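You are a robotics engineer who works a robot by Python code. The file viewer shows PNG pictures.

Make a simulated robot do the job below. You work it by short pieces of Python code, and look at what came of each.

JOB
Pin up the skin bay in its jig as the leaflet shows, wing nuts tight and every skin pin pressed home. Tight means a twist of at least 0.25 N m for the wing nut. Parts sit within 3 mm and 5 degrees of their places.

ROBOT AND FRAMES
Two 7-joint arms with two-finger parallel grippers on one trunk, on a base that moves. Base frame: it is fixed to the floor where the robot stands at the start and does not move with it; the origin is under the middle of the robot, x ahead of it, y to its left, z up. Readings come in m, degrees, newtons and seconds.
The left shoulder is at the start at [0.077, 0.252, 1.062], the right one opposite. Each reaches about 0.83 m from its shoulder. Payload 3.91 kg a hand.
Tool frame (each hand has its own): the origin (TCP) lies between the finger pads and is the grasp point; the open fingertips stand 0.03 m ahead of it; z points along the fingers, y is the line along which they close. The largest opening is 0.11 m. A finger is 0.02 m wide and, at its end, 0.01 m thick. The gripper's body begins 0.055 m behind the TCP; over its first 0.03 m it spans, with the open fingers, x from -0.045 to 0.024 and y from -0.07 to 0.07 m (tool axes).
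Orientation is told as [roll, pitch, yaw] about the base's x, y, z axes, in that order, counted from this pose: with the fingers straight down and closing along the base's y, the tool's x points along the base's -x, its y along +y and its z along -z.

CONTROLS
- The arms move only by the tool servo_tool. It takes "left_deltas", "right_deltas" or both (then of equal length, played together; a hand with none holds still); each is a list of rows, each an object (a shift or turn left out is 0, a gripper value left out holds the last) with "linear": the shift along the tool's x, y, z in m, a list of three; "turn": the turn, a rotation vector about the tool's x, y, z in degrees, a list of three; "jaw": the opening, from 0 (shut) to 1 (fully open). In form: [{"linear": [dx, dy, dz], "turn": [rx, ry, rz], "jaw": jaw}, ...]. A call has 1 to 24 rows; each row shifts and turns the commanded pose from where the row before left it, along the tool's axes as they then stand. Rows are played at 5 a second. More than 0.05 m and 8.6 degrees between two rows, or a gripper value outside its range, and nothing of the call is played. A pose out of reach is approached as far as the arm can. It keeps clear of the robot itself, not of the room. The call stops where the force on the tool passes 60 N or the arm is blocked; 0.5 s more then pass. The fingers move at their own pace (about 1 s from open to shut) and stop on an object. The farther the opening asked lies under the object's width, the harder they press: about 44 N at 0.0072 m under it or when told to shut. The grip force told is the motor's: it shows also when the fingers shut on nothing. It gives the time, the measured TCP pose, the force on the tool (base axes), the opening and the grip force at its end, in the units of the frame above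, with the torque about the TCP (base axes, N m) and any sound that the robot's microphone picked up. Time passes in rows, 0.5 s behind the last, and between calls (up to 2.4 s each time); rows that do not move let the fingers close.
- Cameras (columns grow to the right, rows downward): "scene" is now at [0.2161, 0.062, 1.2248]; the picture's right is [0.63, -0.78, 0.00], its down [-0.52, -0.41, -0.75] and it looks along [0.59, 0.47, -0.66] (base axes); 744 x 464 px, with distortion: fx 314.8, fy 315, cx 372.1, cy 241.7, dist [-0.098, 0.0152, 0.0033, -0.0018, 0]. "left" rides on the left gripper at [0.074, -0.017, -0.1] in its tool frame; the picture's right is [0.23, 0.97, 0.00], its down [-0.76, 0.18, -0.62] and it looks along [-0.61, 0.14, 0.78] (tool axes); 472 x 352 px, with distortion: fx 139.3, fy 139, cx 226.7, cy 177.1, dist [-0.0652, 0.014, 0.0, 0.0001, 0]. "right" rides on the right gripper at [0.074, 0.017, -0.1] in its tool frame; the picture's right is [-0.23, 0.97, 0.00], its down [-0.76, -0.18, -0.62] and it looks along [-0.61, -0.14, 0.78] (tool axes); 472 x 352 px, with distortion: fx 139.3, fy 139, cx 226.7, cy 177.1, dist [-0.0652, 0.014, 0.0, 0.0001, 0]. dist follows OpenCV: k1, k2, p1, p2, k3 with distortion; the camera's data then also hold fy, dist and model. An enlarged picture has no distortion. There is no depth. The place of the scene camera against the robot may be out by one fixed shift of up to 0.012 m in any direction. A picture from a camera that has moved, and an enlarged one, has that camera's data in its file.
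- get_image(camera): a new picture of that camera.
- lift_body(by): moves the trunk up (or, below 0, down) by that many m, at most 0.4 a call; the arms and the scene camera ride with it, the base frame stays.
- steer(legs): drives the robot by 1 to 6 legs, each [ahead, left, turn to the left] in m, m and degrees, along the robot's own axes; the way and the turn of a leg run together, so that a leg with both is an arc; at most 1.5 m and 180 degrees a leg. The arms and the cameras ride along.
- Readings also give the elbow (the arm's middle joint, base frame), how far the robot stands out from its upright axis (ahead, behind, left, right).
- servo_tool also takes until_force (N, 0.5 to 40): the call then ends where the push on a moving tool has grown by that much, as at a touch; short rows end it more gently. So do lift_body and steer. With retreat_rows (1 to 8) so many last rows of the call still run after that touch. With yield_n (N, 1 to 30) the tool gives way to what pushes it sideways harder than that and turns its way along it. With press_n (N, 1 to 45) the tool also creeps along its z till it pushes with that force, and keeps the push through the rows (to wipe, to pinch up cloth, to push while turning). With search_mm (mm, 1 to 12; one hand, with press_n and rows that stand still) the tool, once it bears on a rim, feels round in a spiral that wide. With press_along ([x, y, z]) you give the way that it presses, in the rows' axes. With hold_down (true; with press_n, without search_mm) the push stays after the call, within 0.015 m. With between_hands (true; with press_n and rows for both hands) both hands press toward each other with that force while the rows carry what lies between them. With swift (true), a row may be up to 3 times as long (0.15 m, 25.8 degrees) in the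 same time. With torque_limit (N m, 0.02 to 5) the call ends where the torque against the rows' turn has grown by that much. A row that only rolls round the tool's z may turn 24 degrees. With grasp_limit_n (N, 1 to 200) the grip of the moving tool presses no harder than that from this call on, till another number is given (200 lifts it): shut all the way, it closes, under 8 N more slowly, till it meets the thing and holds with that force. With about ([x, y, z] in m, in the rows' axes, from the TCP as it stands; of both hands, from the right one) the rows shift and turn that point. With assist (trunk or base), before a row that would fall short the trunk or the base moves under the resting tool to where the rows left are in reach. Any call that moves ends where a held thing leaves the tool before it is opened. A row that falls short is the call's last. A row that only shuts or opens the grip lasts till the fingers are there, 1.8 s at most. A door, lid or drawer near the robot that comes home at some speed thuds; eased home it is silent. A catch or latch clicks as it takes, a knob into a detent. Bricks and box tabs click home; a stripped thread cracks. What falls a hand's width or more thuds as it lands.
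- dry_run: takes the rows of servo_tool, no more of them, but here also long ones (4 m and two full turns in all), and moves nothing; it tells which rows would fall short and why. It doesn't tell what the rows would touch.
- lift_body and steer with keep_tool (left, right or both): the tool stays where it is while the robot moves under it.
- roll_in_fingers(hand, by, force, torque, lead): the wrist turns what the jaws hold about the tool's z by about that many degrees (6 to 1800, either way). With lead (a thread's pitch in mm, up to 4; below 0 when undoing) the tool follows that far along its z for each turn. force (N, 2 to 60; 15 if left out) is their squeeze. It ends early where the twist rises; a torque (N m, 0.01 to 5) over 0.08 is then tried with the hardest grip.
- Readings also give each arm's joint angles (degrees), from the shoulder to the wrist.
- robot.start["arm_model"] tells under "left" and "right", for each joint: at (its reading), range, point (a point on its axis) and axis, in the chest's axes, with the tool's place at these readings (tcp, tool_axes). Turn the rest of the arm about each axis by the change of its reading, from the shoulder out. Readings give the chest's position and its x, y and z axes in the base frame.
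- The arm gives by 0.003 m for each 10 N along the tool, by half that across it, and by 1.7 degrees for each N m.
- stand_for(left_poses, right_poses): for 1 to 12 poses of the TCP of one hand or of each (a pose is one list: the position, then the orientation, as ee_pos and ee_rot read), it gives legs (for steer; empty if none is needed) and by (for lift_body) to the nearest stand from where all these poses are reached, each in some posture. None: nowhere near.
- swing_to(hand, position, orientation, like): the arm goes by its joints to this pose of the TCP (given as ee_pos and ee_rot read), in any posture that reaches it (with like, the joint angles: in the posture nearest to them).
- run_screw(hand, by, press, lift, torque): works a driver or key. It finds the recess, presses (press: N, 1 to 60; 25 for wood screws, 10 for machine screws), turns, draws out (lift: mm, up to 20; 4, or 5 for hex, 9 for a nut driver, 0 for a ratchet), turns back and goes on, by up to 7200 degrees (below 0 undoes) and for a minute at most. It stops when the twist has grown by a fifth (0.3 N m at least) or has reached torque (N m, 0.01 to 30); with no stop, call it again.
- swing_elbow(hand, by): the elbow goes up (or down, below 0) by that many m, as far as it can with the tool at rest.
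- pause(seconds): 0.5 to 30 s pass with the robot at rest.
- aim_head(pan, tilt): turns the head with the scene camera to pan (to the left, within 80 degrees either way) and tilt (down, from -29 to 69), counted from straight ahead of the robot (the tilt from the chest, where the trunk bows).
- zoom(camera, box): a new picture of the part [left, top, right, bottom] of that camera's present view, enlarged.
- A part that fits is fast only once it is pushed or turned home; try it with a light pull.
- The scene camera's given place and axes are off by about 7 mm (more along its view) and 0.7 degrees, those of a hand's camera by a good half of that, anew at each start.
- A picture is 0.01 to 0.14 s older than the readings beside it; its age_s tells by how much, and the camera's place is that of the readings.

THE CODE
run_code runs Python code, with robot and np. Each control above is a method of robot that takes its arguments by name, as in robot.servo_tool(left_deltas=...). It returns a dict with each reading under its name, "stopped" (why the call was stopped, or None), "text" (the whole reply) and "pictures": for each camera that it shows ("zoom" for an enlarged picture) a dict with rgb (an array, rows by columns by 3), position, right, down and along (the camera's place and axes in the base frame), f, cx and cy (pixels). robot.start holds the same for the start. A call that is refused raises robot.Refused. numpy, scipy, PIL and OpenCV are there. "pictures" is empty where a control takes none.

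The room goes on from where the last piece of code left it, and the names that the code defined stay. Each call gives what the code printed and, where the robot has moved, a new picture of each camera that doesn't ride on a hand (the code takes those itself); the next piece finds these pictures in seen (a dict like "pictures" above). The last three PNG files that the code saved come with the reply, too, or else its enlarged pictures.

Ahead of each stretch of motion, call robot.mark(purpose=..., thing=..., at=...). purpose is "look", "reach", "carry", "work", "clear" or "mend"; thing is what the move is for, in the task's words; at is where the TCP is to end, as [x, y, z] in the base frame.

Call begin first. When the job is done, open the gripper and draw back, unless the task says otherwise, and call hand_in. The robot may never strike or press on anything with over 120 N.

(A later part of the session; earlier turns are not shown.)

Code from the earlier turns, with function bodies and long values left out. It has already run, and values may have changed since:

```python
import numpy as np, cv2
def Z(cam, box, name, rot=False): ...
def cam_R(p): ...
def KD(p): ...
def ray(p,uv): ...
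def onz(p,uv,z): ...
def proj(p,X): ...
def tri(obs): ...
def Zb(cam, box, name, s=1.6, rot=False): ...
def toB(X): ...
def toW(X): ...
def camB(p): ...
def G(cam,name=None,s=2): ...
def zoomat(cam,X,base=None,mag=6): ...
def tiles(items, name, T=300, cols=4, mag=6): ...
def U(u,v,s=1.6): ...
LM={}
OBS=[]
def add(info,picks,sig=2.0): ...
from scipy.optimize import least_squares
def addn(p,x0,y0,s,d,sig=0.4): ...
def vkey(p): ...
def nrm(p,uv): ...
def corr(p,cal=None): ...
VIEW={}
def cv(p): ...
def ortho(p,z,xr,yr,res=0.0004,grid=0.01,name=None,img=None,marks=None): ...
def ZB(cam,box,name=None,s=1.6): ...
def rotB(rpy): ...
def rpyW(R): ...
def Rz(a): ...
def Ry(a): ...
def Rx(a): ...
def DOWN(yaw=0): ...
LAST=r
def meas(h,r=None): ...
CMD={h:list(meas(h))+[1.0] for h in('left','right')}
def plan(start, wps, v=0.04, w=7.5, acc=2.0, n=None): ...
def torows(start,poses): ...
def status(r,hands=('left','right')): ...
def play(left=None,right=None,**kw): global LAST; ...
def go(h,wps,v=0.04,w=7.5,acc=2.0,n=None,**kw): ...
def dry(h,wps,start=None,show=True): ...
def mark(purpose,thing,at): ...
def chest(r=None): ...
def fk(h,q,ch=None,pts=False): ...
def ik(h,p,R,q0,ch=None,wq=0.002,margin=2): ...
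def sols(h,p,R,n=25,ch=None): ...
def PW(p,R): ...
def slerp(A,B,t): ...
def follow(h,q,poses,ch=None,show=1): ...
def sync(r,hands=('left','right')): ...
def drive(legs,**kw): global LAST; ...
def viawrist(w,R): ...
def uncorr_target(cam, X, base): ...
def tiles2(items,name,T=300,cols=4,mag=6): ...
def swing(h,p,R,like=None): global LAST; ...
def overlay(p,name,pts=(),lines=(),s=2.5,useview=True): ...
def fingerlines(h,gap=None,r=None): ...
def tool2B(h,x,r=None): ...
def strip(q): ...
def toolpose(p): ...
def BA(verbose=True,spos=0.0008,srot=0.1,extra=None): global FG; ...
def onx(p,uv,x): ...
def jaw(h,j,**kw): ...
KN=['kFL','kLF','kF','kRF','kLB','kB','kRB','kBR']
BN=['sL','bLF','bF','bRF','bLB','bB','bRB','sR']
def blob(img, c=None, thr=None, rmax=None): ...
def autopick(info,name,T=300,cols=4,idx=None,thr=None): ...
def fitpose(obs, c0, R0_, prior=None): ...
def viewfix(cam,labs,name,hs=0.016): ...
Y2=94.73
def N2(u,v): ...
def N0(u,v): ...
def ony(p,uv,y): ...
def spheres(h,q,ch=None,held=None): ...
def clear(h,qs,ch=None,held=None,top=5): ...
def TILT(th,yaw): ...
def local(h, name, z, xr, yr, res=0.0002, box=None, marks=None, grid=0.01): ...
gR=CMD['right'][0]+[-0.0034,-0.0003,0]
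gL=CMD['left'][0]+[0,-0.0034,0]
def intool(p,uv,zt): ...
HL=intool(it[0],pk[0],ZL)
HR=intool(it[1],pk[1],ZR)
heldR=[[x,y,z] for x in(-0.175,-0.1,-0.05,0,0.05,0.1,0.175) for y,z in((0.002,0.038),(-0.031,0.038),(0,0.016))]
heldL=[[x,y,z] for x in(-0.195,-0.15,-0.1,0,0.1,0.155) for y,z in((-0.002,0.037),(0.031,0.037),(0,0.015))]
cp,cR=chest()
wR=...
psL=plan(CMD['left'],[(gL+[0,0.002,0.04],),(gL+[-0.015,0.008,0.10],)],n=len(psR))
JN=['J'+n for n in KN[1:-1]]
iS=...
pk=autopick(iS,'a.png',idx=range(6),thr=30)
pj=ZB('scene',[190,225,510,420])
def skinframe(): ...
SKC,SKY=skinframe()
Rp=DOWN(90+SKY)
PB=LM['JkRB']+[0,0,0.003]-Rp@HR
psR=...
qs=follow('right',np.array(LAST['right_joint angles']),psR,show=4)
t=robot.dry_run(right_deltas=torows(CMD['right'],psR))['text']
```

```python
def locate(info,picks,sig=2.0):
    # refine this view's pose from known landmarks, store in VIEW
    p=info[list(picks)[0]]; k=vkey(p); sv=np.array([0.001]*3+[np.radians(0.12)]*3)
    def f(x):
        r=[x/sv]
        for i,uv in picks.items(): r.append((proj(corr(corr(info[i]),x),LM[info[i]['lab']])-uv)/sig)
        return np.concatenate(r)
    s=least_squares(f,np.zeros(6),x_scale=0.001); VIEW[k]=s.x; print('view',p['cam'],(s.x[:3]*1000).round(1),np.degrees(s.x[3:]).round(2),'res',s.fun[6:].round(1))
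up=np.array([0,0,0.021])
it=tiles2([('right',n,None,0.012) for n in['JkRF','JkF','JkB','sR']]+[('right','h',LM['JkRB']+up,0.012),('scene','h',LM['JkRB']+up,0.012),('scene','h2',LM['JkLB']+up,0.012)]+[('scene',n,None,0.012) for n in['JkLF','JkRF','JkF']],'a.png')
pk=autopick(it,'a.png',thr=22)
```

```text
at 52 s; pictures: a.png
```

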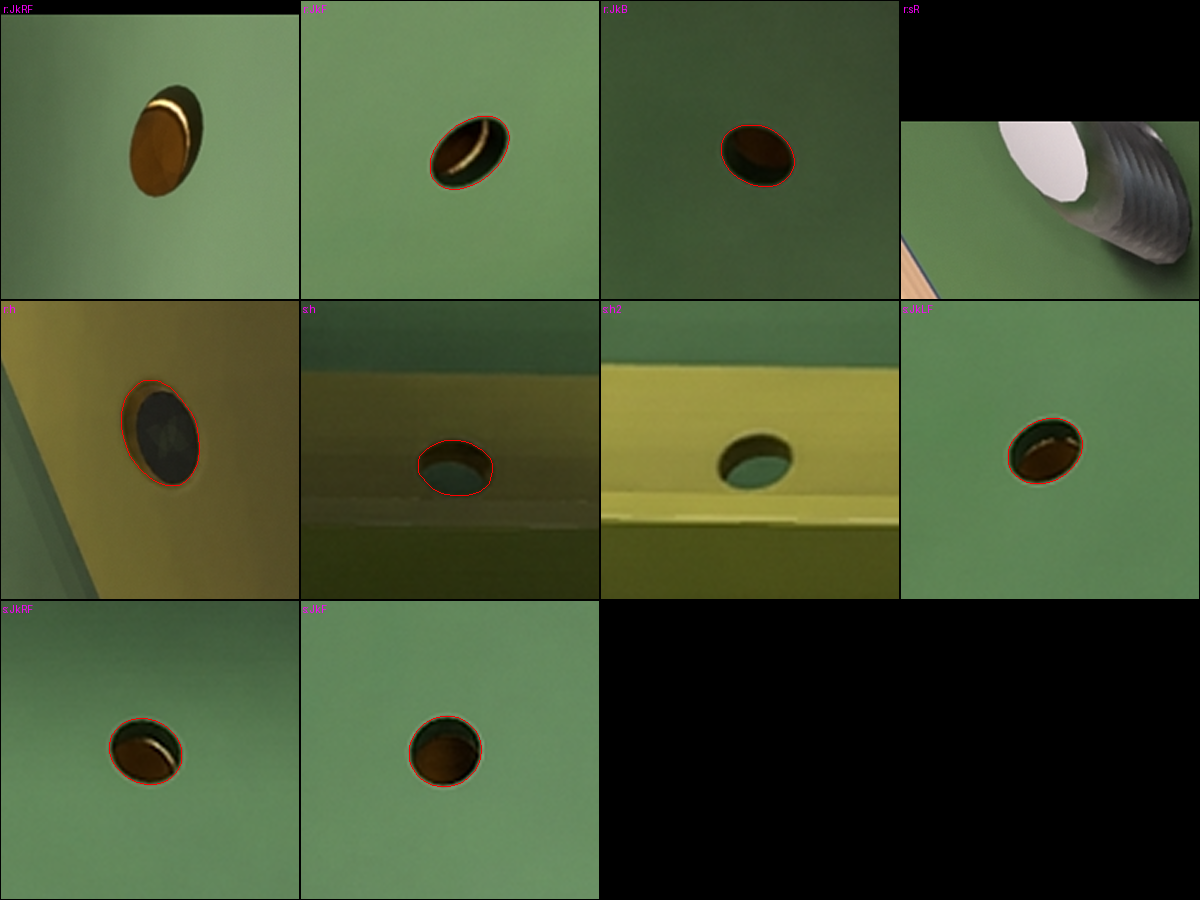

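```python
locate(it,{0:(166,141),1:pk[1],2:pk[2],3:(1042,149)}); locate(it,{i:pk[i] for i in(7,8,9)})
h1,e=tri([(cv(it[4]),(161,433)),(cv(it[5]),(455.5,468))]); print('near',h1,e,(h1-LM['JkRB'])*1000)
t_,R_=toolpose(cv(it[4]) | {'cam':'right'})
for dz in(-0.001,0,0.001):
    h2=onz(cv(it[6]),(755.5,461.5),h1[2]+dz); print('far',h2,(h2-LM['JkLB'])*1000,np.linalg.norm(h2-h1))
```

```text
view right [-0.5 -1.1  0.8] [-0.15 -0.12  0.06] res [-1.1 -0.1  0.  -0.  -0.2  1.2  1.2 -1.2]
view scene [ 0.2 -0.   0.1] [ 0.    0.02 -0.01] res [-0.   0.  -0.   0.   0.1 -0.1]
near [ 0.5921 -0.1499  0.8681] [0.0, 0.0] [-0.9184 -0.842  19.9944]
far [0.5942 0.0508 0.8671] [ 0.6054 -0.3655 18.9485] 0.2007467578065822
far [0.5934 0.0505 0.8681] [-0.2475 -0.7208 19.9485] 0.20038152620464778
far [0.5925 0.0501 0.8691] [-1.1004 -1.0762 20.9485] 0.2000248953974803
at 52 s; pictures: none, as the robot has not moved
```

```python
p0=CMD['right'][0]+[0.0007,0.00085,0]; Rn=Rz(0.1)@CMD['right'][1]
r=go('right',[(p0+[0,0,-0.005],Rn),(p0+[0,0,-0.0173],)],v=0.004,acc=1,until_force=5)
if r['stopped']: sync(r,['right'])
up=np.array([0,0,0.003])
it=tiles2([('right','h',LM['JkRB']+up,0.007),('scene','h',LM['JkRB']+up,0.007),('scene','h2',LM['JkLB']+up,0.007),('scene','JkRF',None,0.007)],'a.png')
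```

```text
t 53.5 stopped: None
right pos [ 0.5736 -0.052   0.886 ] -cmd [ 0.1 -2.  -0.8] rot-cmd [ 0.1 -0.  -0. ] F [0.3 0.3 0. ] M [-0.05  0.01  0.  ] gap 0.0022 grip 44.0 q [118.5, 6.3, -82.2, 81.1, 85.1, -96.5, -15.4] elb [ 0.463 -0.337  1.042]
  > right joints allow a turn about the tool's z of: [190.0, -150.0]
  > stops so far: 1
at 54 s; pictures: scene, a.png
```

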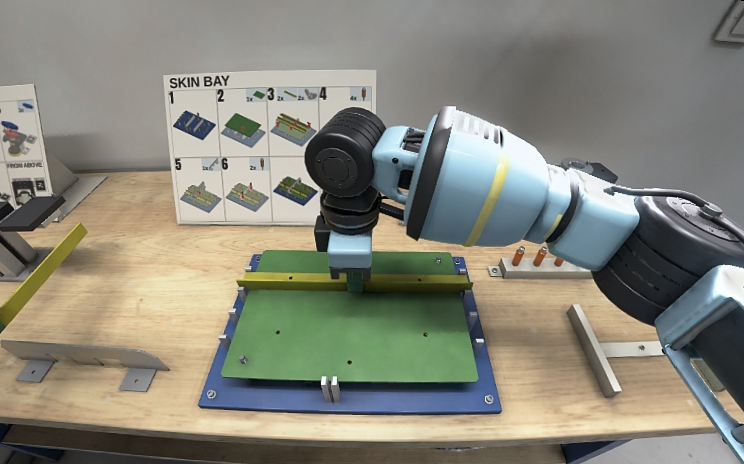

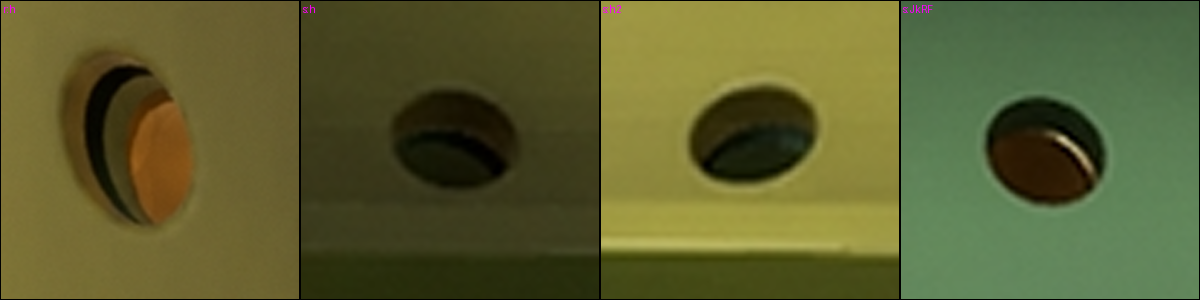

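```python
it2=tiles2([('right',n,None,0.012) for n in['JkRF','JkF','JkB']]+[('scene',n,None,0.012) for n in['JkLF','JkRF','JkF']],'b.png')
def blobk(q,i,T=300,cols=4,**kw):
    return autopick([q]*(i+1),'tmp.png',T,cols,idx=[i],**kw).get(i)
def blob2(img,c=None,thr=None,rmax=None):
    # hole centre, against a smooth background
    im=cv2.GaussianBlur(img.astype('f'),(0,0),1.5); H,W=im.shape[:2]; c=np.array([W/2,H/2]) if c is None else c
    yy,xx=np.mgrid[:H,:W]; A=np.stack([np.ones(H*W),xx.ravel()/W,yy.ravel()/H,(xx.ravel()/W)**2,(yy.ravel()/H)**2,xx.ravel()*yy.ravel()/W/H],1); Y=im.reshape(-1,3)
    m=np.linalg.norm(Y-np.median(Y,0),axis=1); ok=m<np.percentile(m,60)
    for _ in range(4):
        co=np.linalg.lstsq(A[ok][::7],Y[ok][::7],rcond=None)[0]; bg=A@co; m=np.linalg.norm(Y-bg,axis=1); ok=m<max(6,np.percentile(m,60))
    d=(m/np.maximum(np.linalg.norm(bg,axis=1),20)).reshape(H,W)
    mk=cv2.morphologyEx((d>(thr or 0.2)).astype('uint8'),cv2.MORPH_CLOSE,np.ones((9,9),'uint8'))
    cs,_=cv2.findContours(mk,cv2.RETR_EXTERNAL,cv2.CHAIN_APPROX_NONE); best=None
    for k in cs:
        x,y,w,h=cv2.boundingRect(k)
        if cv2.contourArea(k)<300 or x==0 or y==0 or x+w>=W or y+h>=H: continue
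        hu=cv2.convexHull(k); M=cv2.moments(hu); p=np.array([M['m10'],M['m01']])/M['m00']
        if best is None or np.linalg.norm(p-c)<best[0]: best=(np.linalg.norm(p-c),p,hu)
    return best
blob=blob2
pk=autopick(it2,'b.png'); print(pk)
locate(it2,{i:pk[i] for i in(0,1,2) if i in pk}); locate(it2,{i:pk[i] for i in(3,4,5)})
h1,e=tri([(cv(it[0]),(128,137)),(cv(it[1]),(455,139))]); print('near',h1,e,(h1-LM['JkRB'])*1000)
h2=onz(cv(it[2]),(753,135),h1[2]); print('far',(h2-LM['JkLB'])*1000,np.linalg.norm(h2-h1))
```

```text
{1: (np.float64(453.22684586887226), np.float64(148.5334281037305)), 2: (np.float64(750.3889056831922), np.float64(150.30627771060054)), 3: (np.float64(1046.5317240103589), np.float64(149.9719755826859)), 4: (np.float64(146.92019754453983), np.float64(450.71974522292993)), 5: (np.float64(446.5369485689692), np.float64(450.4529373789542))}
view right [-0.1 -0.   0.2] [ 0.   -0.01  0.02] res [-0.   0.1  0.  -0.1]
view scene [ 0.2 -0.   0. ] [ 0.    0.01 -0.02] res [-0.   0.  -0.  -0.   0.1 -0. ]
near [ 0.5939 -0.1496  0.851 ] [0.0, 0.0] [ 0.8651 -0.5614  2.8274]
far [ 1.0733 -0.1552  2.7816] 0.2006641094473077
at 54 s; pictures: b.png
```

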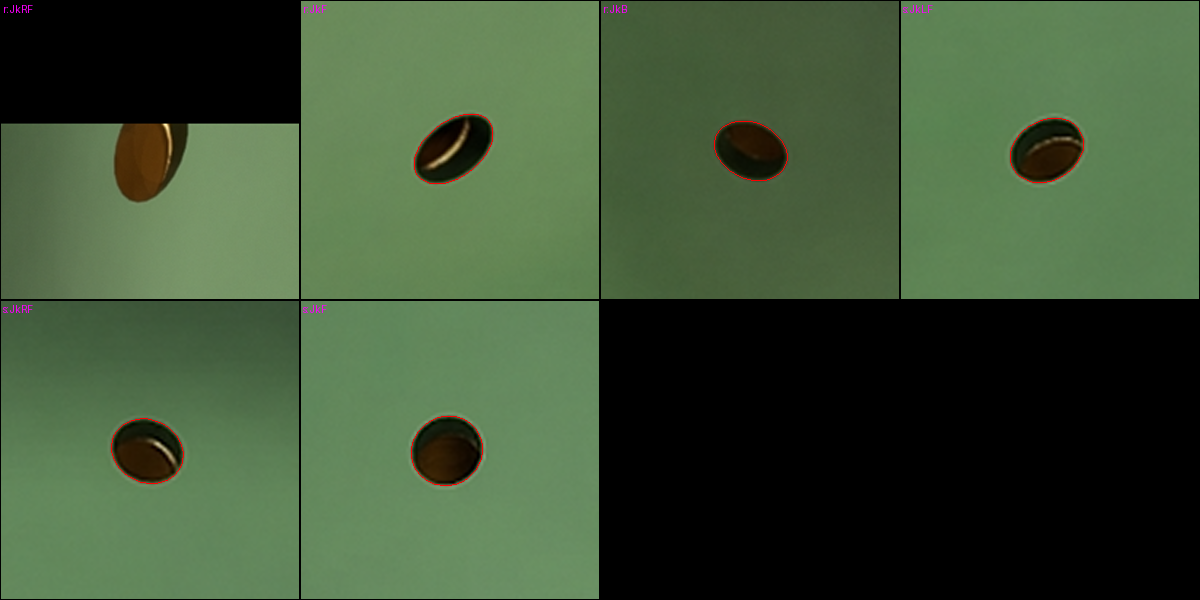

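```python
jc=np.mean([LM[n] for n in BN[1:-1]],0); print('skin-bush',[((LM['J'+k]-LM[b])*1000).round(1) for k,b in zip(KN[1:-1],BN[1:-1])])
r=go('right',[(CMD['right'][0]+[-0.0009,0.0004,0],)],n=2)
it=tiles2([('right','h',LM['JkRB']+up,0.007),('scene','h',LM['JkRB']+up,0.007),('scene','h2',LM['JkLB']+up,0.007),('scene','JkRF',None,0.007)],'a.png')
```

```text
skin-bush [array([-0.1, -0.3,  3.9]), array([-0.2, -0.3,  3.8]), array([-0.3, -0.2,  3.9]), array([-0.2, -0.4,  3.8]), array([-0.4, -0.4,  3.9]), array([-0.2, -0.4,  3.8])]
t 54.4 stopped: None
right pos [ 0.5722 -0.0487  0.889 ] -cmd [-0.5  0.9  2.2] rot-cmd [ 0.2 -0.3 -0.1] F [ 2.   0.4 -2.3] M [ 0.06 -0.1   0.05] gap 0.0022 grip 44.4 q [118.6, 6.3, -83.0, 81.4, 85.3, -95.8, -15.1] elb [ 0.463 -0.339  1.05 ]
  > right joints allow a turn about the tool's z of: [190.0, -150.0]
  > stops so far: 1
at 54 s; pictures: scene, a.png
```

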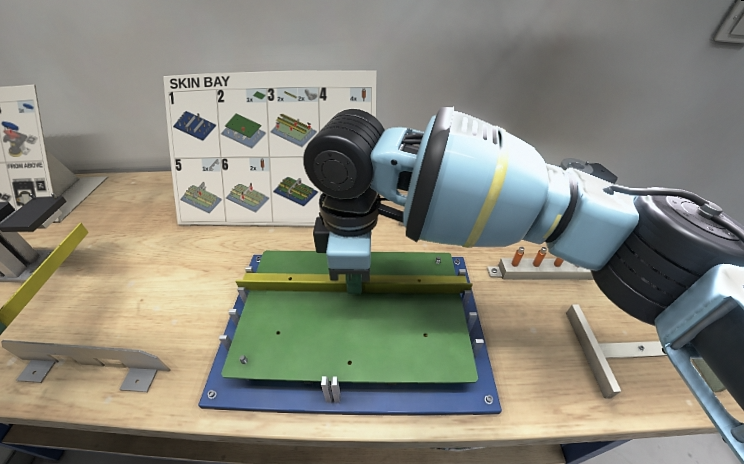

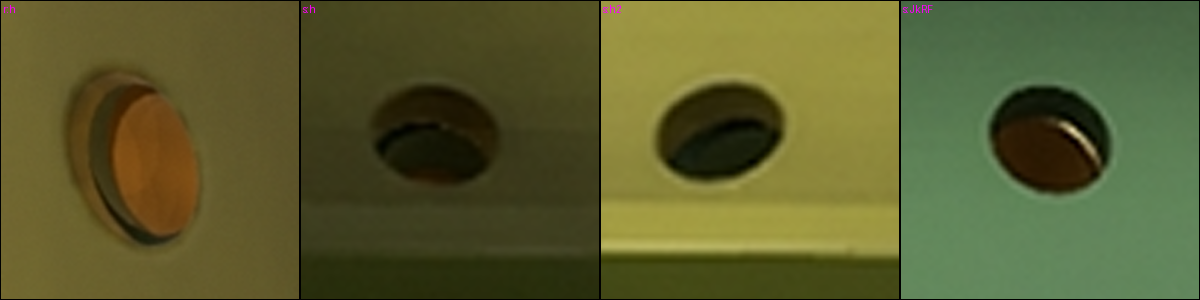

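```python
it2=tiles2([('right',n,None,0.012) for n in['JkF','JkB']]+[('scene',n,None,0.012) for n in['JkLF','JkRF','JkF']],'b.png')
pk=autopick(it2,'b.png')
locate(it2,{i:pk[i] for i in(0,1) if i in pk}); locate(it2,{i:pk[i] for i in(2,3,4)})
h1,e=tri([(cv(it[0]),(134,159)),(cv(it[1]),(436,134))]); print('near',h1,e,(h1-LM['JkRB'])*1000)
h2=onz(cv(it[2]),(720,132),h1[2]); print('far',(h2-LM['JkLB'])*1000,np.linalg.norm(h2-h1))
print(toolpose(cv(it[0]))[0])
```

```text
view right [ 0.4 -1.1  1.5] [ 0.02  0.02 -0.07] res [-0.3 -0.3  0.3  0.1]
view scene [0.1 0.6 1. ] [-0.03  0.02  0.  ] res [ 0.3 -0.  -0.5  0.1  0.3  0.1]
near [ 0.593  -0.1485  0.8513] [0.1, 0.1] [-0.0062  0.6011  3.1111]
far [0.1631 0.8872 3.0652] 0.20054373640292084
[ 0.5726 -0.049   0.8866]
at 54 s; pictures: b.png
```

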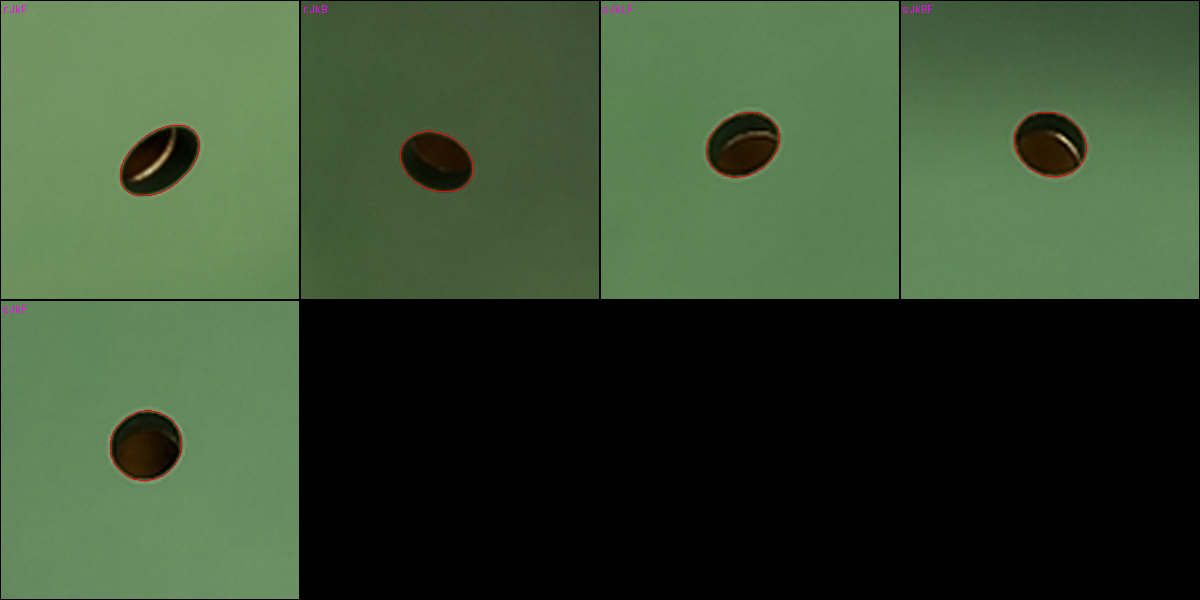

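```python
Rp=DOWN(90+SKY); PF=LM['JkRF']+[0,0,0.003]-Rp@HL; print(PF)
psL=plan(CMD['left'],[([0.465,0.31,0.94],DOWN(35)),([0.50,0.13,0.94],DOWN(80)),(PF+[0,0.035,0.042],Rp),(PF+[0,0,0.018],)],v=0.035,w=7,acc=3)
ql=follow('left',np.array(LAST['left_joint angles']),psL+plan(psL[-1],[(PF,)]),show=3); clear('left',ql,held=heldL)
print(len(psL),robot.dry_run(left_deltas=torows(CMD['left'],psL))['text'])
st=(CMD['right'][0],CMD['right'][1],0.13)
W1=LM['w1'].copy()
psR=plan(st,[(st[0]+[0,-0.005,0.04],),([0.60,-0.25,0.955],None,0.3),([0.648,-0.54,0.93],DOWN(90),0.5),([W1[0],W1[1],0.895],)],v=0.04,acc=2.5)
qs=follow('right',np.array(LAST['right_joint angles']),psR,show=4); clear('right',qs); print(len(psR))
```

```text
[ 0.5221 -0.0702  0.8852]
0 [0.451 0.399 0.936] [ 114.   88.  -71.  114.   94. -100.   29.] e 0.0 elb [0.17 0.5  1.07] wr [0.45 0.4  1.13]
3 [0.457 0.359 0.939] [ 115.   84.  -71.  117.   95. -101.   52.] e 0.0 elb [0.19 0.5  1.07] wr [0.46 0.36 1.13]
6 [0.467 0.298 0.94 ] [ 116.   76.  -71.  121.   95. -102.   83.] e 0.0 elb [0.23 0.49 1.06] wr [0.47 0.3  1.13]
9 [0.482 0.222 0.94 ] [ 117.   64.  -72.  122.   95. -102.  116.] e 0.0 elb [0.3  0.46 1.06] wr [0.48 0.22 1.13]
12 [0.499 0.136 0.94 ] [ 119.   49.  -75.  118.   95. -102.  148.] e 0.0 elb [0.37 0.41 1.06] wr [0.5  0.14 1.13]
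15 [0.515 0.038 0.936] [ 120.   32.  -77.  110.   93. -102.  163.] e 0.0 elb [0.42 0.33 1.06] wr [0.52 0.04 1.13]
18 [ 0.522 -0.053  0.918] [ 139.   17. -103.  100.  105.  -80.  170.] e 0.0 elb [0.44 0.24 1.15] wr [ 0.52 -0.05  1.11]
21 [ 0.522 -0.07   0.894] [ 141.   12. -109.   98.  107.  -73.  170.] e 0.0 elb [0.44 0.22 1.16] wr [ 0.52 -0.07  1.08]
22 [ 0.522 -0.07   0.885] [ 141.   12. -111.   98.  107.  -72.  170.] e 0.0 elb [0.44 0.22 1.16] wr [ 0.52 -0.07  1.08]
clearance [(('shelf2', 'held'), 48, 3), (('fork', 'held'), 102, 4), (('fork', 'body'), 104, 0), (('fork', 'ring'), 135, 0), (('fork', 'finger'), 138, 0)]
21 left hand would fall short: row 16, 17, 18, 19, 20, 21 (row 16: the arm would meet the other arm; short by 0.027 m and 1.0 degrees; the last pose is in reach with the trunk moved by -0.15 m; with assist the robot looks for a place from which the rows are in reach)
0 [ 0.573 -0.05   0.894] [119.   6. -83.  81.  86. -96. -15.] e 0.0 elb [ 0.46 -0.34  1.05] wr [ 0.57 -0.05  1.08]
4 [ 0.585 -0.152  0.95 ] [ 123.   21.  -78.   90.   91. -102.  -21.] e 0.0 elb [ 0.45 -0.42  1.08] wr [ 0.59 -0.15  1.14]
8 [ 0.608 -0.302  0.954] [ 122.   40.  -77.   92.   91. -103.  -37.] e 0.0 elb [ 0.4  -0.52  1.07] wr [ 0.61 -0.3   1.14]
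12 [ 0.634 -0.452  0.944] [ 122.   52.  -77.   82.   88. -102.  -60.] e 0.0 elb [ 0.36 -0.57  1.07] wr [ 0.63 -0.45  1.13]
16 [ 0.652 -0.572  0.901] [119.  55. -79.  63.  84. -97. -82.] e 0.0 elb [ 0.35 -0.59  1.06] wr [ 0.65 -0.57  1.09]
17 [ 0.653 -0.577  0.895] [118.  55. -79.  62.  84. -96. -83.] e 0.0 elb [ 0.35 -0.59  1.06] wr [ 0.65 -0.58  1.08]
clearance [(('polplate', 'body'), 49, 17), (('polring', 'body'), 65, 15), (('polplate', 'finger'), 78, 16), (('polplate', 'ring'), 81, 17), (('white', 'finger'), 96, 7)]
18
at 54 s; pictures: scene
```

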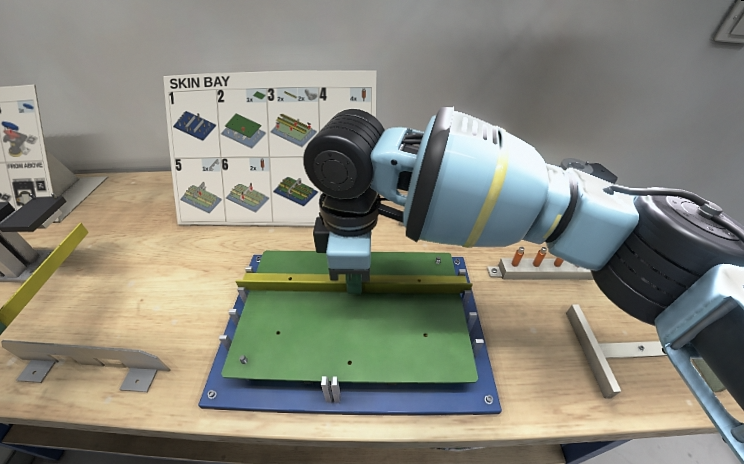

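```python
def dry2(left=None,right=None):
    ps={h:list(x) for h,x in(('left',left),('right',right)) if x}; n=max(len(x) for x in ps.values())
    for h in ps: ps[h]+=[ps[h][-1]]*(n-len(ps[h]))
    if n>24:
        ix=np.unique(np.round(np.linspace(0,n-1,24)).astype(int)); ps={h:[ps[h][i] for i in ix] for h in ps}
    t=robot.dry_run(**{h+'_deltas':torows(CMD[h],ps[h]) for h in ps})['text']; print(n,t); return 'every row' in t
dry2(left=psL+[(PF,Rp,0.0),(PF+[0,0,0.05],Rz(1)@Rp,0.0)],right=psR)
for q0 in ([120,20,-77,100,93,-102,165],[140,12,-110,98,107,-72,165],[150,5,-125,98,120,-55,160]):
    q,e=ik('left',PF,Rp,np.array(q0,float),wq=0.02,margin=-20); print(q.round(0),fk('left',q,pts=True)[2][3])
```

```text
23 every row is in reach
[116.  15. -82.  98.  85. -98. 173.] [0.4548 0.2287 1.0371]
[ 141.   12. -111.   98.  107.  -72.  170.] [0.4435 0.2152 1.1632]
[ 153.    5. -126.   98.  122.  -58.  163.] [0.4209 0.1806 1.2243]
at 54 s; pictures: scene
```

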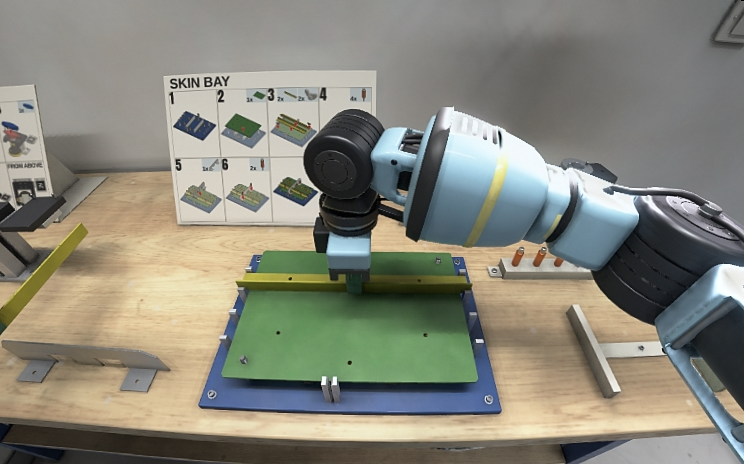

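```python
mark("clear","rear stringer",st[0]+[0,0,0.04])
r=jaw('right',0.13)
mark("carry","front stringer",PF)
r=play(left=psL,right=psR)
if r['stopped']: sync(r)
L7=G('left','a.png'); R7=G('right','b.png')
```

```text
t 54.9 stopped: None
right pos [ 0.5718 -0.0486  0.8886] -cmd [-0.8  0.9  1.8] rot-cmd [ 0.1  0.2 -0.1] F [0.2 0.1 0. ] M [0.03 0.   0.  ] gap 0.014 grip 0.1 q [118.5, 6.2, -82.9, 80.9, 85.7, -96.0, -15.5] elb [ 0.461 -0.339  1.047]
  > right joints allow a turn about the tool's z of: [190.0, -150.0]
  > stops so far: 1
t 60.3 stopped: None
left pos [ 0.5202 -0.0717  0.9034] -cmd [-1.9 -1.5  0.2] rot-cmd [-0.1 -0.1 -0.4] F [ 0.1  0.2 -2.3] M [-0.04  0.01  0.  ] gap 0.0022 grip 43.4 q [130.7, 14.9, -95.3, 98.5, 97.7, -85.6, 172.0] elb [0.451 0.229 1.113]
right pos [ 0.6522 -0.5776  0.8964] -cmd [-0.4 -0.3  1.4] rot-cmd [-0.1 -0.1  0. ] F [-0.3  0.4  0.6] M [-0.01 -0.   -0.02] gap 0.0542 grip 0.1 q [118.1, 54.7, -78.7, 62.0, 84.1, -96.1, -83.1] elb [ 0.344 -0.586  1.058]
  > left joints allow a turn about the tool's z of: [340.0, 0.0]
  > right joints allow a turn about the tool's z of: [250.0, -80.0]
  > stops so far: 1
at 60 s; pictures: scene, a.png, b.png
```

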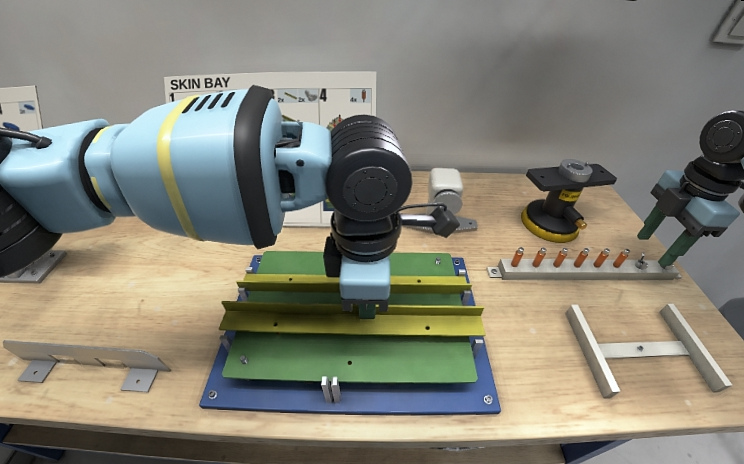

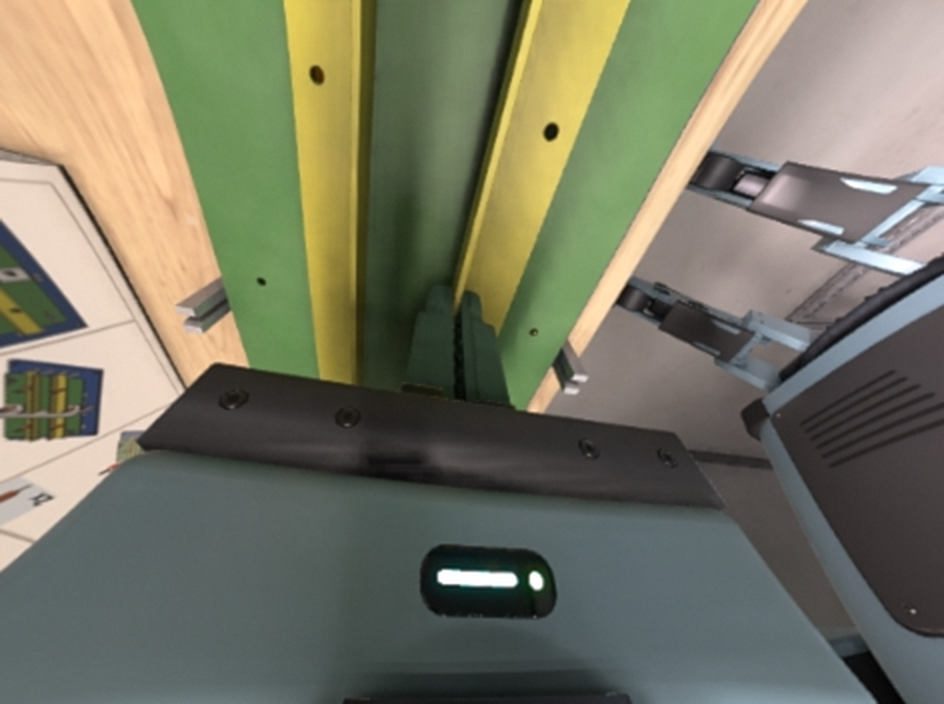

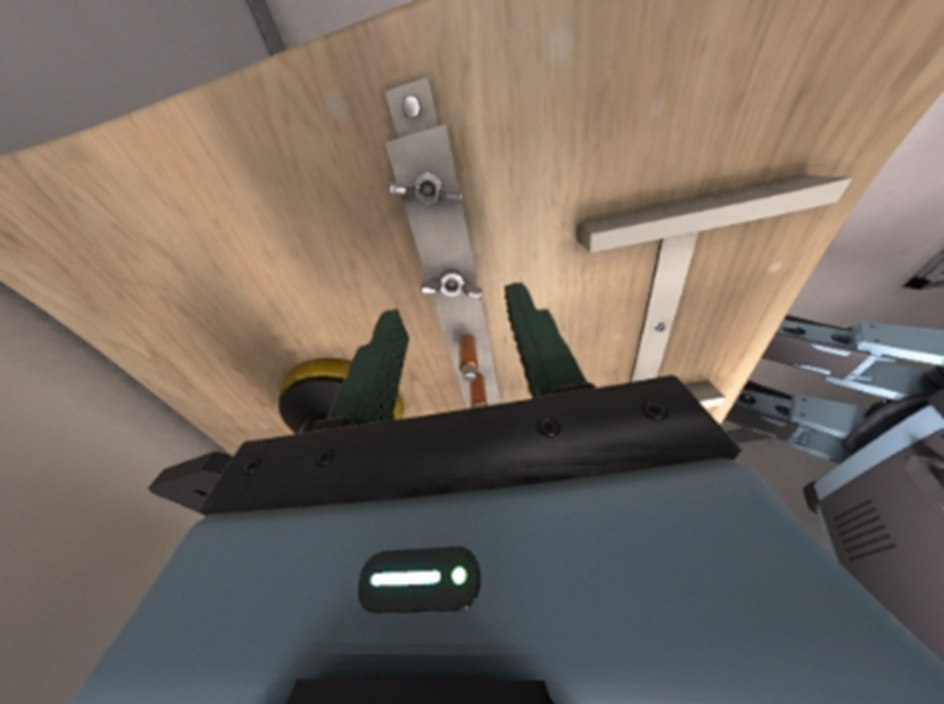

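```python
up=np.array([0,0,0.021]); u3=np.array([0,0,0.003])
it=tiles2([('left',n,None,0.012) for n in['JkF','JkB']]+[('left','h',LM['JkRF']+up,0.012),('left','rear',LM['JkRB']+u3,0.012),('scene','h',LM['JkRF']+up,0.012),('scene','h2',LM['JkLF']+up,0.012),('scene','rear',LM['JkRB']+u3,0.012),('scene','rear2',LM['JkLB']+u3,0.012)]+[('scene',n,None,0.012) for n in['JkF','sL','sR']],'a.png')
pk=autopick(it,'a.png',idx=range(9)); print({k:np.round(v,1) for k,v in pk.items()})
```

```text
{0: array([146.9, 153.6]), 1: array([454.1, 154.8]), 2: array([764.7, 160. ]), 3: array([1055.8,  171.6]), 4: array([152.6, 460.7]), 6: array([738.3, 452.9]), 7: array([1036.6,  453. ]), 8: array([146. , 750.4])}
at 60 s; pictures: a.png
```

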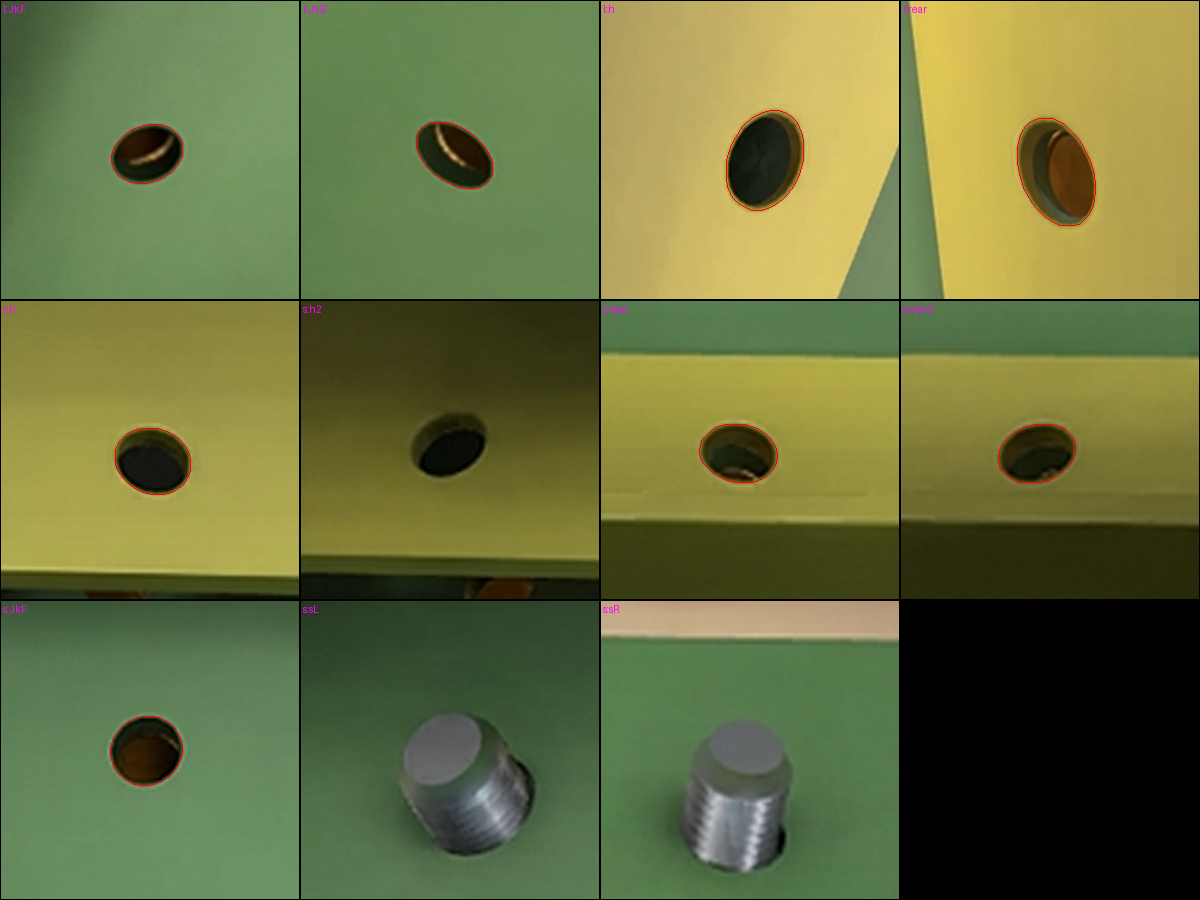

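```python
locate(it,{8:pk[8],9:(442,749),10:(746,747)})
LM['gRB']=onz(cv(it[6]),pk[6],SKC[2]+0.003); LM['gLB']=onz(cv(it[7]),pk[7],SKC[2]+0.003); print('rear',(LM['gRB']-LM['JkRB'])*1000,(LM['gLB']-LM['JkLB'])*1000)
it[3]['lab']='gRB'; locate(it,{0:pk[0],1:pk[1],3:pk[3]})
h1,e=tri([(cv(it[2]),pk[2]),(cv(it[4]),pk[4])]); print('near',h1,e,(h1-LM['JkRF'])*1000)
for dz in(-0.001,0,0.001):
    h2=onz(cv(it[5]),(449,445),h1[2]+dz); print('far',(h2-LM['JkLF'])*1000,np.linalg.norm(h2-h1))
```

```text
view scene [0.1 0.2 0.5] [-0.01  0.04 -0.01] res [-0.4 -0.4  0.2  0.3  0.1  0.1]
rear [-0.5571  0.6769  3.0293] [-0.5604  0.4164  2.9834]
view left [ 0.4 -0.3 -0.3] [-0.02 -0.08  0.01] res [ 0.3 -0.4 -0.9 -0.   0.7  0.3]
near [ 0.4995 -0.149   0.8698] [0.1, 0.1] [-1.4472 -0.1205 21.6493]
far [ 0.5447 -0.2532 20.6602] 0.20011618959003602
far [-0.0542 -0.6079 21.6602] 0.19975198749480777
far [-0.6531 -0.9627 22.6602] 0.19939456553315976
at 60 s; pictures: none, as the robot has not moved
```

```python
r=go('left',[(CMD['left'][0]+[0.0007,0.0002,-0.0075],Rz(0.5)@CMD['left'][1])],v=0.004,acc=1)
def front_check(dz):
    up=np.array([0,0,dz])
    it=tiles2([('left',n,None,0.012) for n in['JkF','JkB','gRB']]+[('left','h',LM['JkRF']+up,0.012),('scene','h',LM['JkRF']+up,0.012),('scene','h2',LM['JkLF']+up,0.012)]+[('scene',n,None,0.012) for n in['JkF','gRB','gLB']],'a.png')
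    pk=autopick(it,'a.png',thr=0.14)
    locate(it,{i:pk[i] for i in(0,1,2) if i in pk}); locate(it,{i:pk[i] for i in(6,7,8) if i in pk})
    h1,e=tri([(cv(it[3]),pk[3]),(cv(it[4]),pk[4])]); print('near',e,(h1-LM['JkRF'])*1000)
    if 5 in pk:
        for d in(-0.0006,0):
            h2=onz(cv(it[5]),pk[5],h1[2]+d); print('far',(h2-LM['JkLF'])*1000,np.linalg.norm(h2-h1))
    return it,pk
it,pk=front_check(0.014)
```

```text
t 61.4 stopped: None
left pos [ 0.5221 -0.0703  0.8971] -cmd [-0.7 -0.3  1.4] rot-cmd [-0.2 -0.1 -0.4] F [ 0.6  0.1 -1.2] M [-0.04 -0.    0.02] gap 0.0022 grip 44.9 q [131.2, 14.8, -96.9, 98.3, 98.0, -84.1, 172.3] elb [0.455 0.228 1.113]
  > left joints allow a turn about the tool's z of: [340.0, 0.0]
  > stops so far: 1
view left [ 0.4 -1.1 -0.3] [ 0.01 -0.08 -0.06] res [ 0.5 -0.8 -1.1  0.1  0.7  0.5]
view scene [-0.   0.   0.6] [-0.02  0.05  0.01] res [-0.3 -0.3  0.1  0.   0.2  0.3]
near [0.1, 0.1] [ 0.5429 -0.4857 13.9675]
at 61 s; pictures: scene, a.png
```

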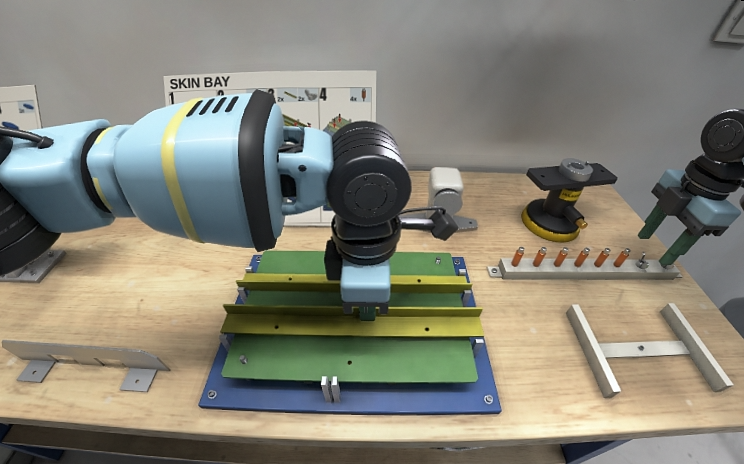

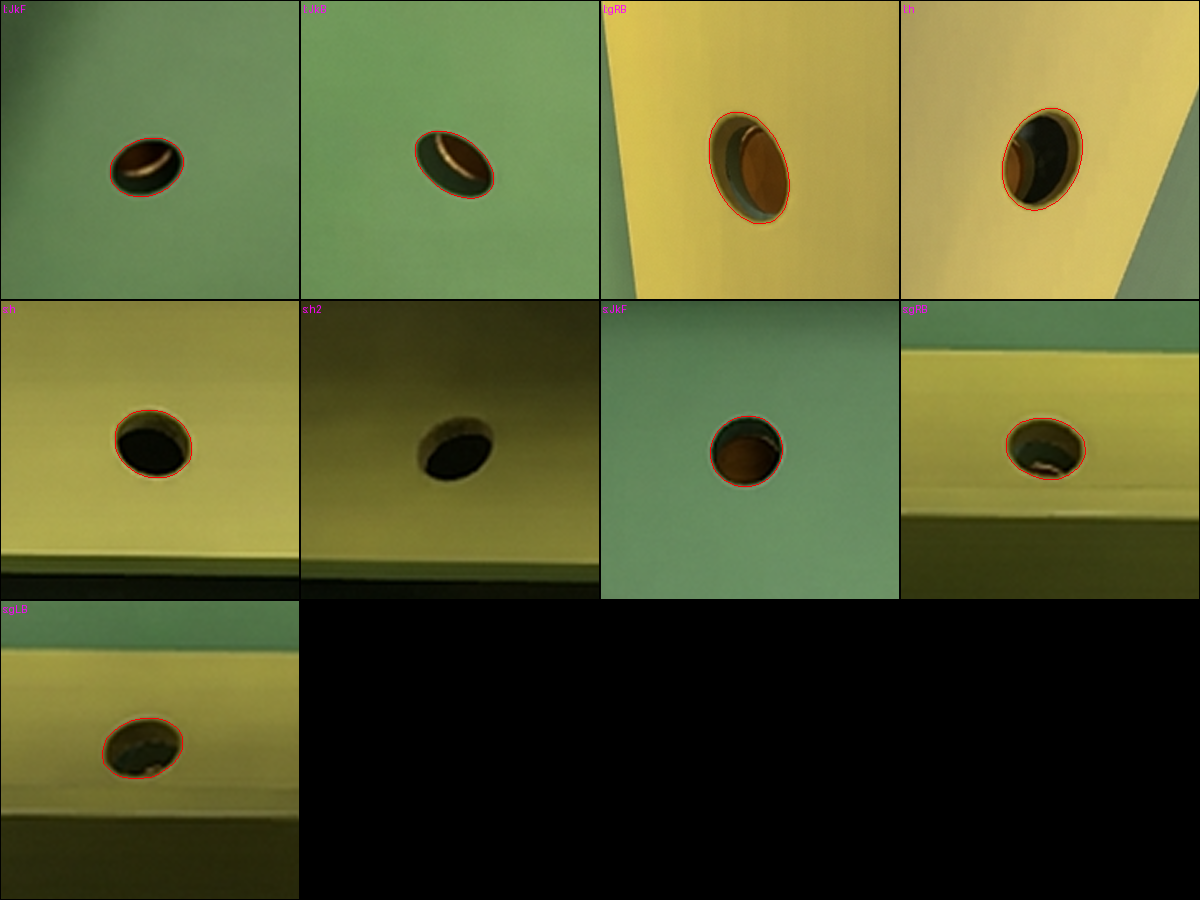

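```python
for z in (0.0134,0.014): print((onz(cv(it[5]),(455.5,449),SKC[2]+z)-LM['JkLF'])*1000)
p0=CMD['left'][0]+[-0.0004,0.0006,0]
r=go('left',[(p0+[0,0,-0.003],),(p0+[0,0,-0.0110],)],v=0.004,acc=1,until_force=5)
if r['stopped']: sync(r,['left'])
it,pk=front_check(0.003)
```

```text
[ 0.4567 -0.7613 13.4053]
[ 0.1036 -0.9699 14.0053]
t 62.6 stopped: None
left pos [ 0.5224 -0.0693  0.8847] -cmd [-0.  0.  0.] rot-cmd [ 0.  -0.1 -0.4] F [-0.4  0.1 -0.5] M [0.2  0.04 0.05] gap 0.0022 grip 44.6 q [131.6, 14.5, -99.7, 98.4, 98.1, -81.4, 172.2] elb [0.452 0.228 1.116]
  > left joints allow a turn about the tool's z of: [340.0, 0.0]
  > stops so far: 1
view left [ 0.1 -1.8 -0.2] [ 0.02 -0.11 -0.01] res [ 0.4 -0.6 -1.1 -0.2  0.7  0.5]
view scene [0.1 0.1 0.7] [-0.02  0.03 -0.  ] res [-0.1 -0.1 -0.1  0.   0.2  0.1]
near [0.1, 0.1] [0.2848 0.2263 3.1867]
at 63 s; pictures: scene, a.png
```

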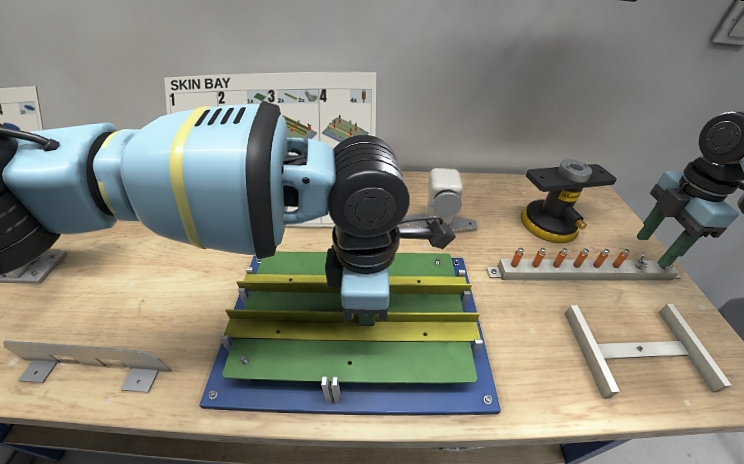

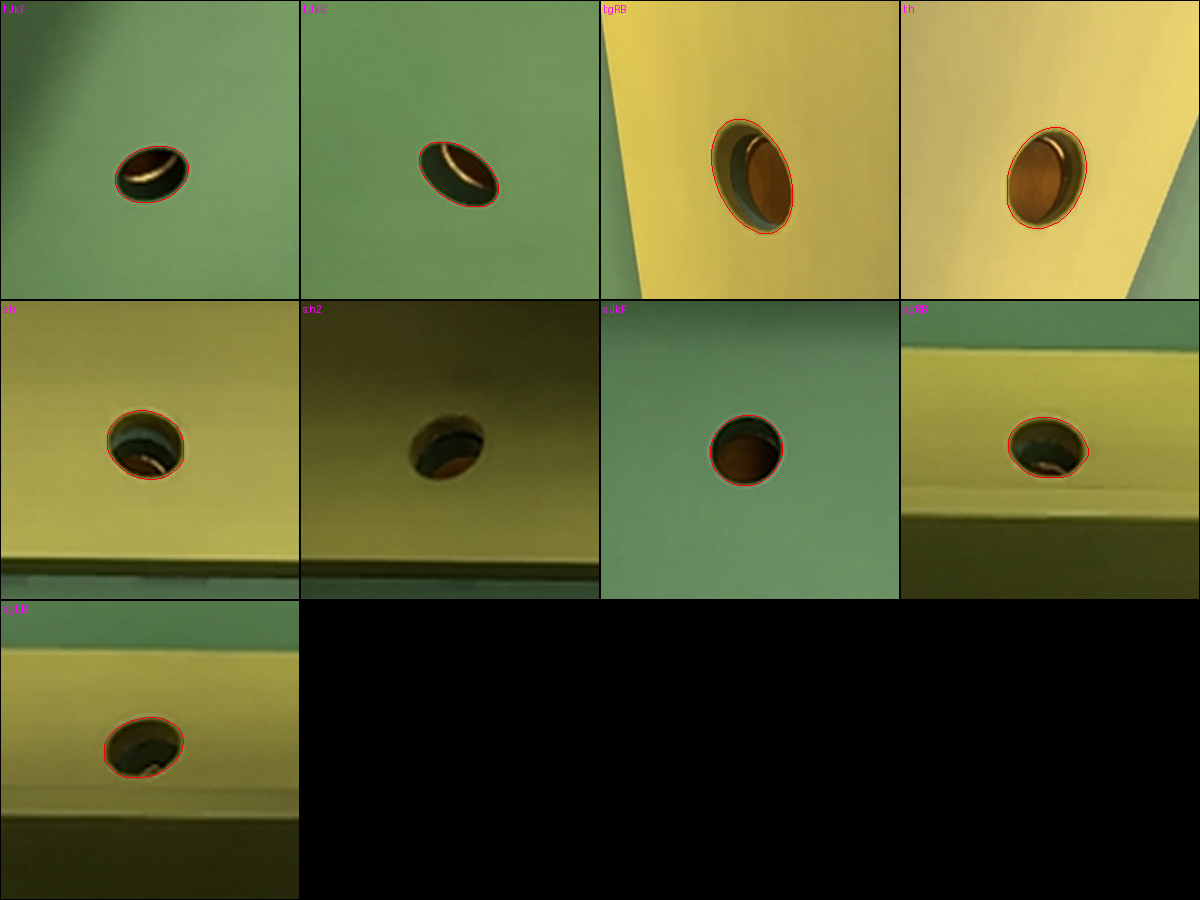

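```python
iw=tiles2([('right','w1',None,0.026),('right','w2',None,0.026),('scene','w1',None,0.026),('scene','w2',None,0.026)],'a.png',T=600,cols=2)
iw2=tiles2([('right','n6',None,0.012),('right','n5',None,0.012),('scene','n6',None,0.012),('scene','n1',None,0.012)],'b.png')
```

```text
at 63 s; pictures: a.png, b.png
```

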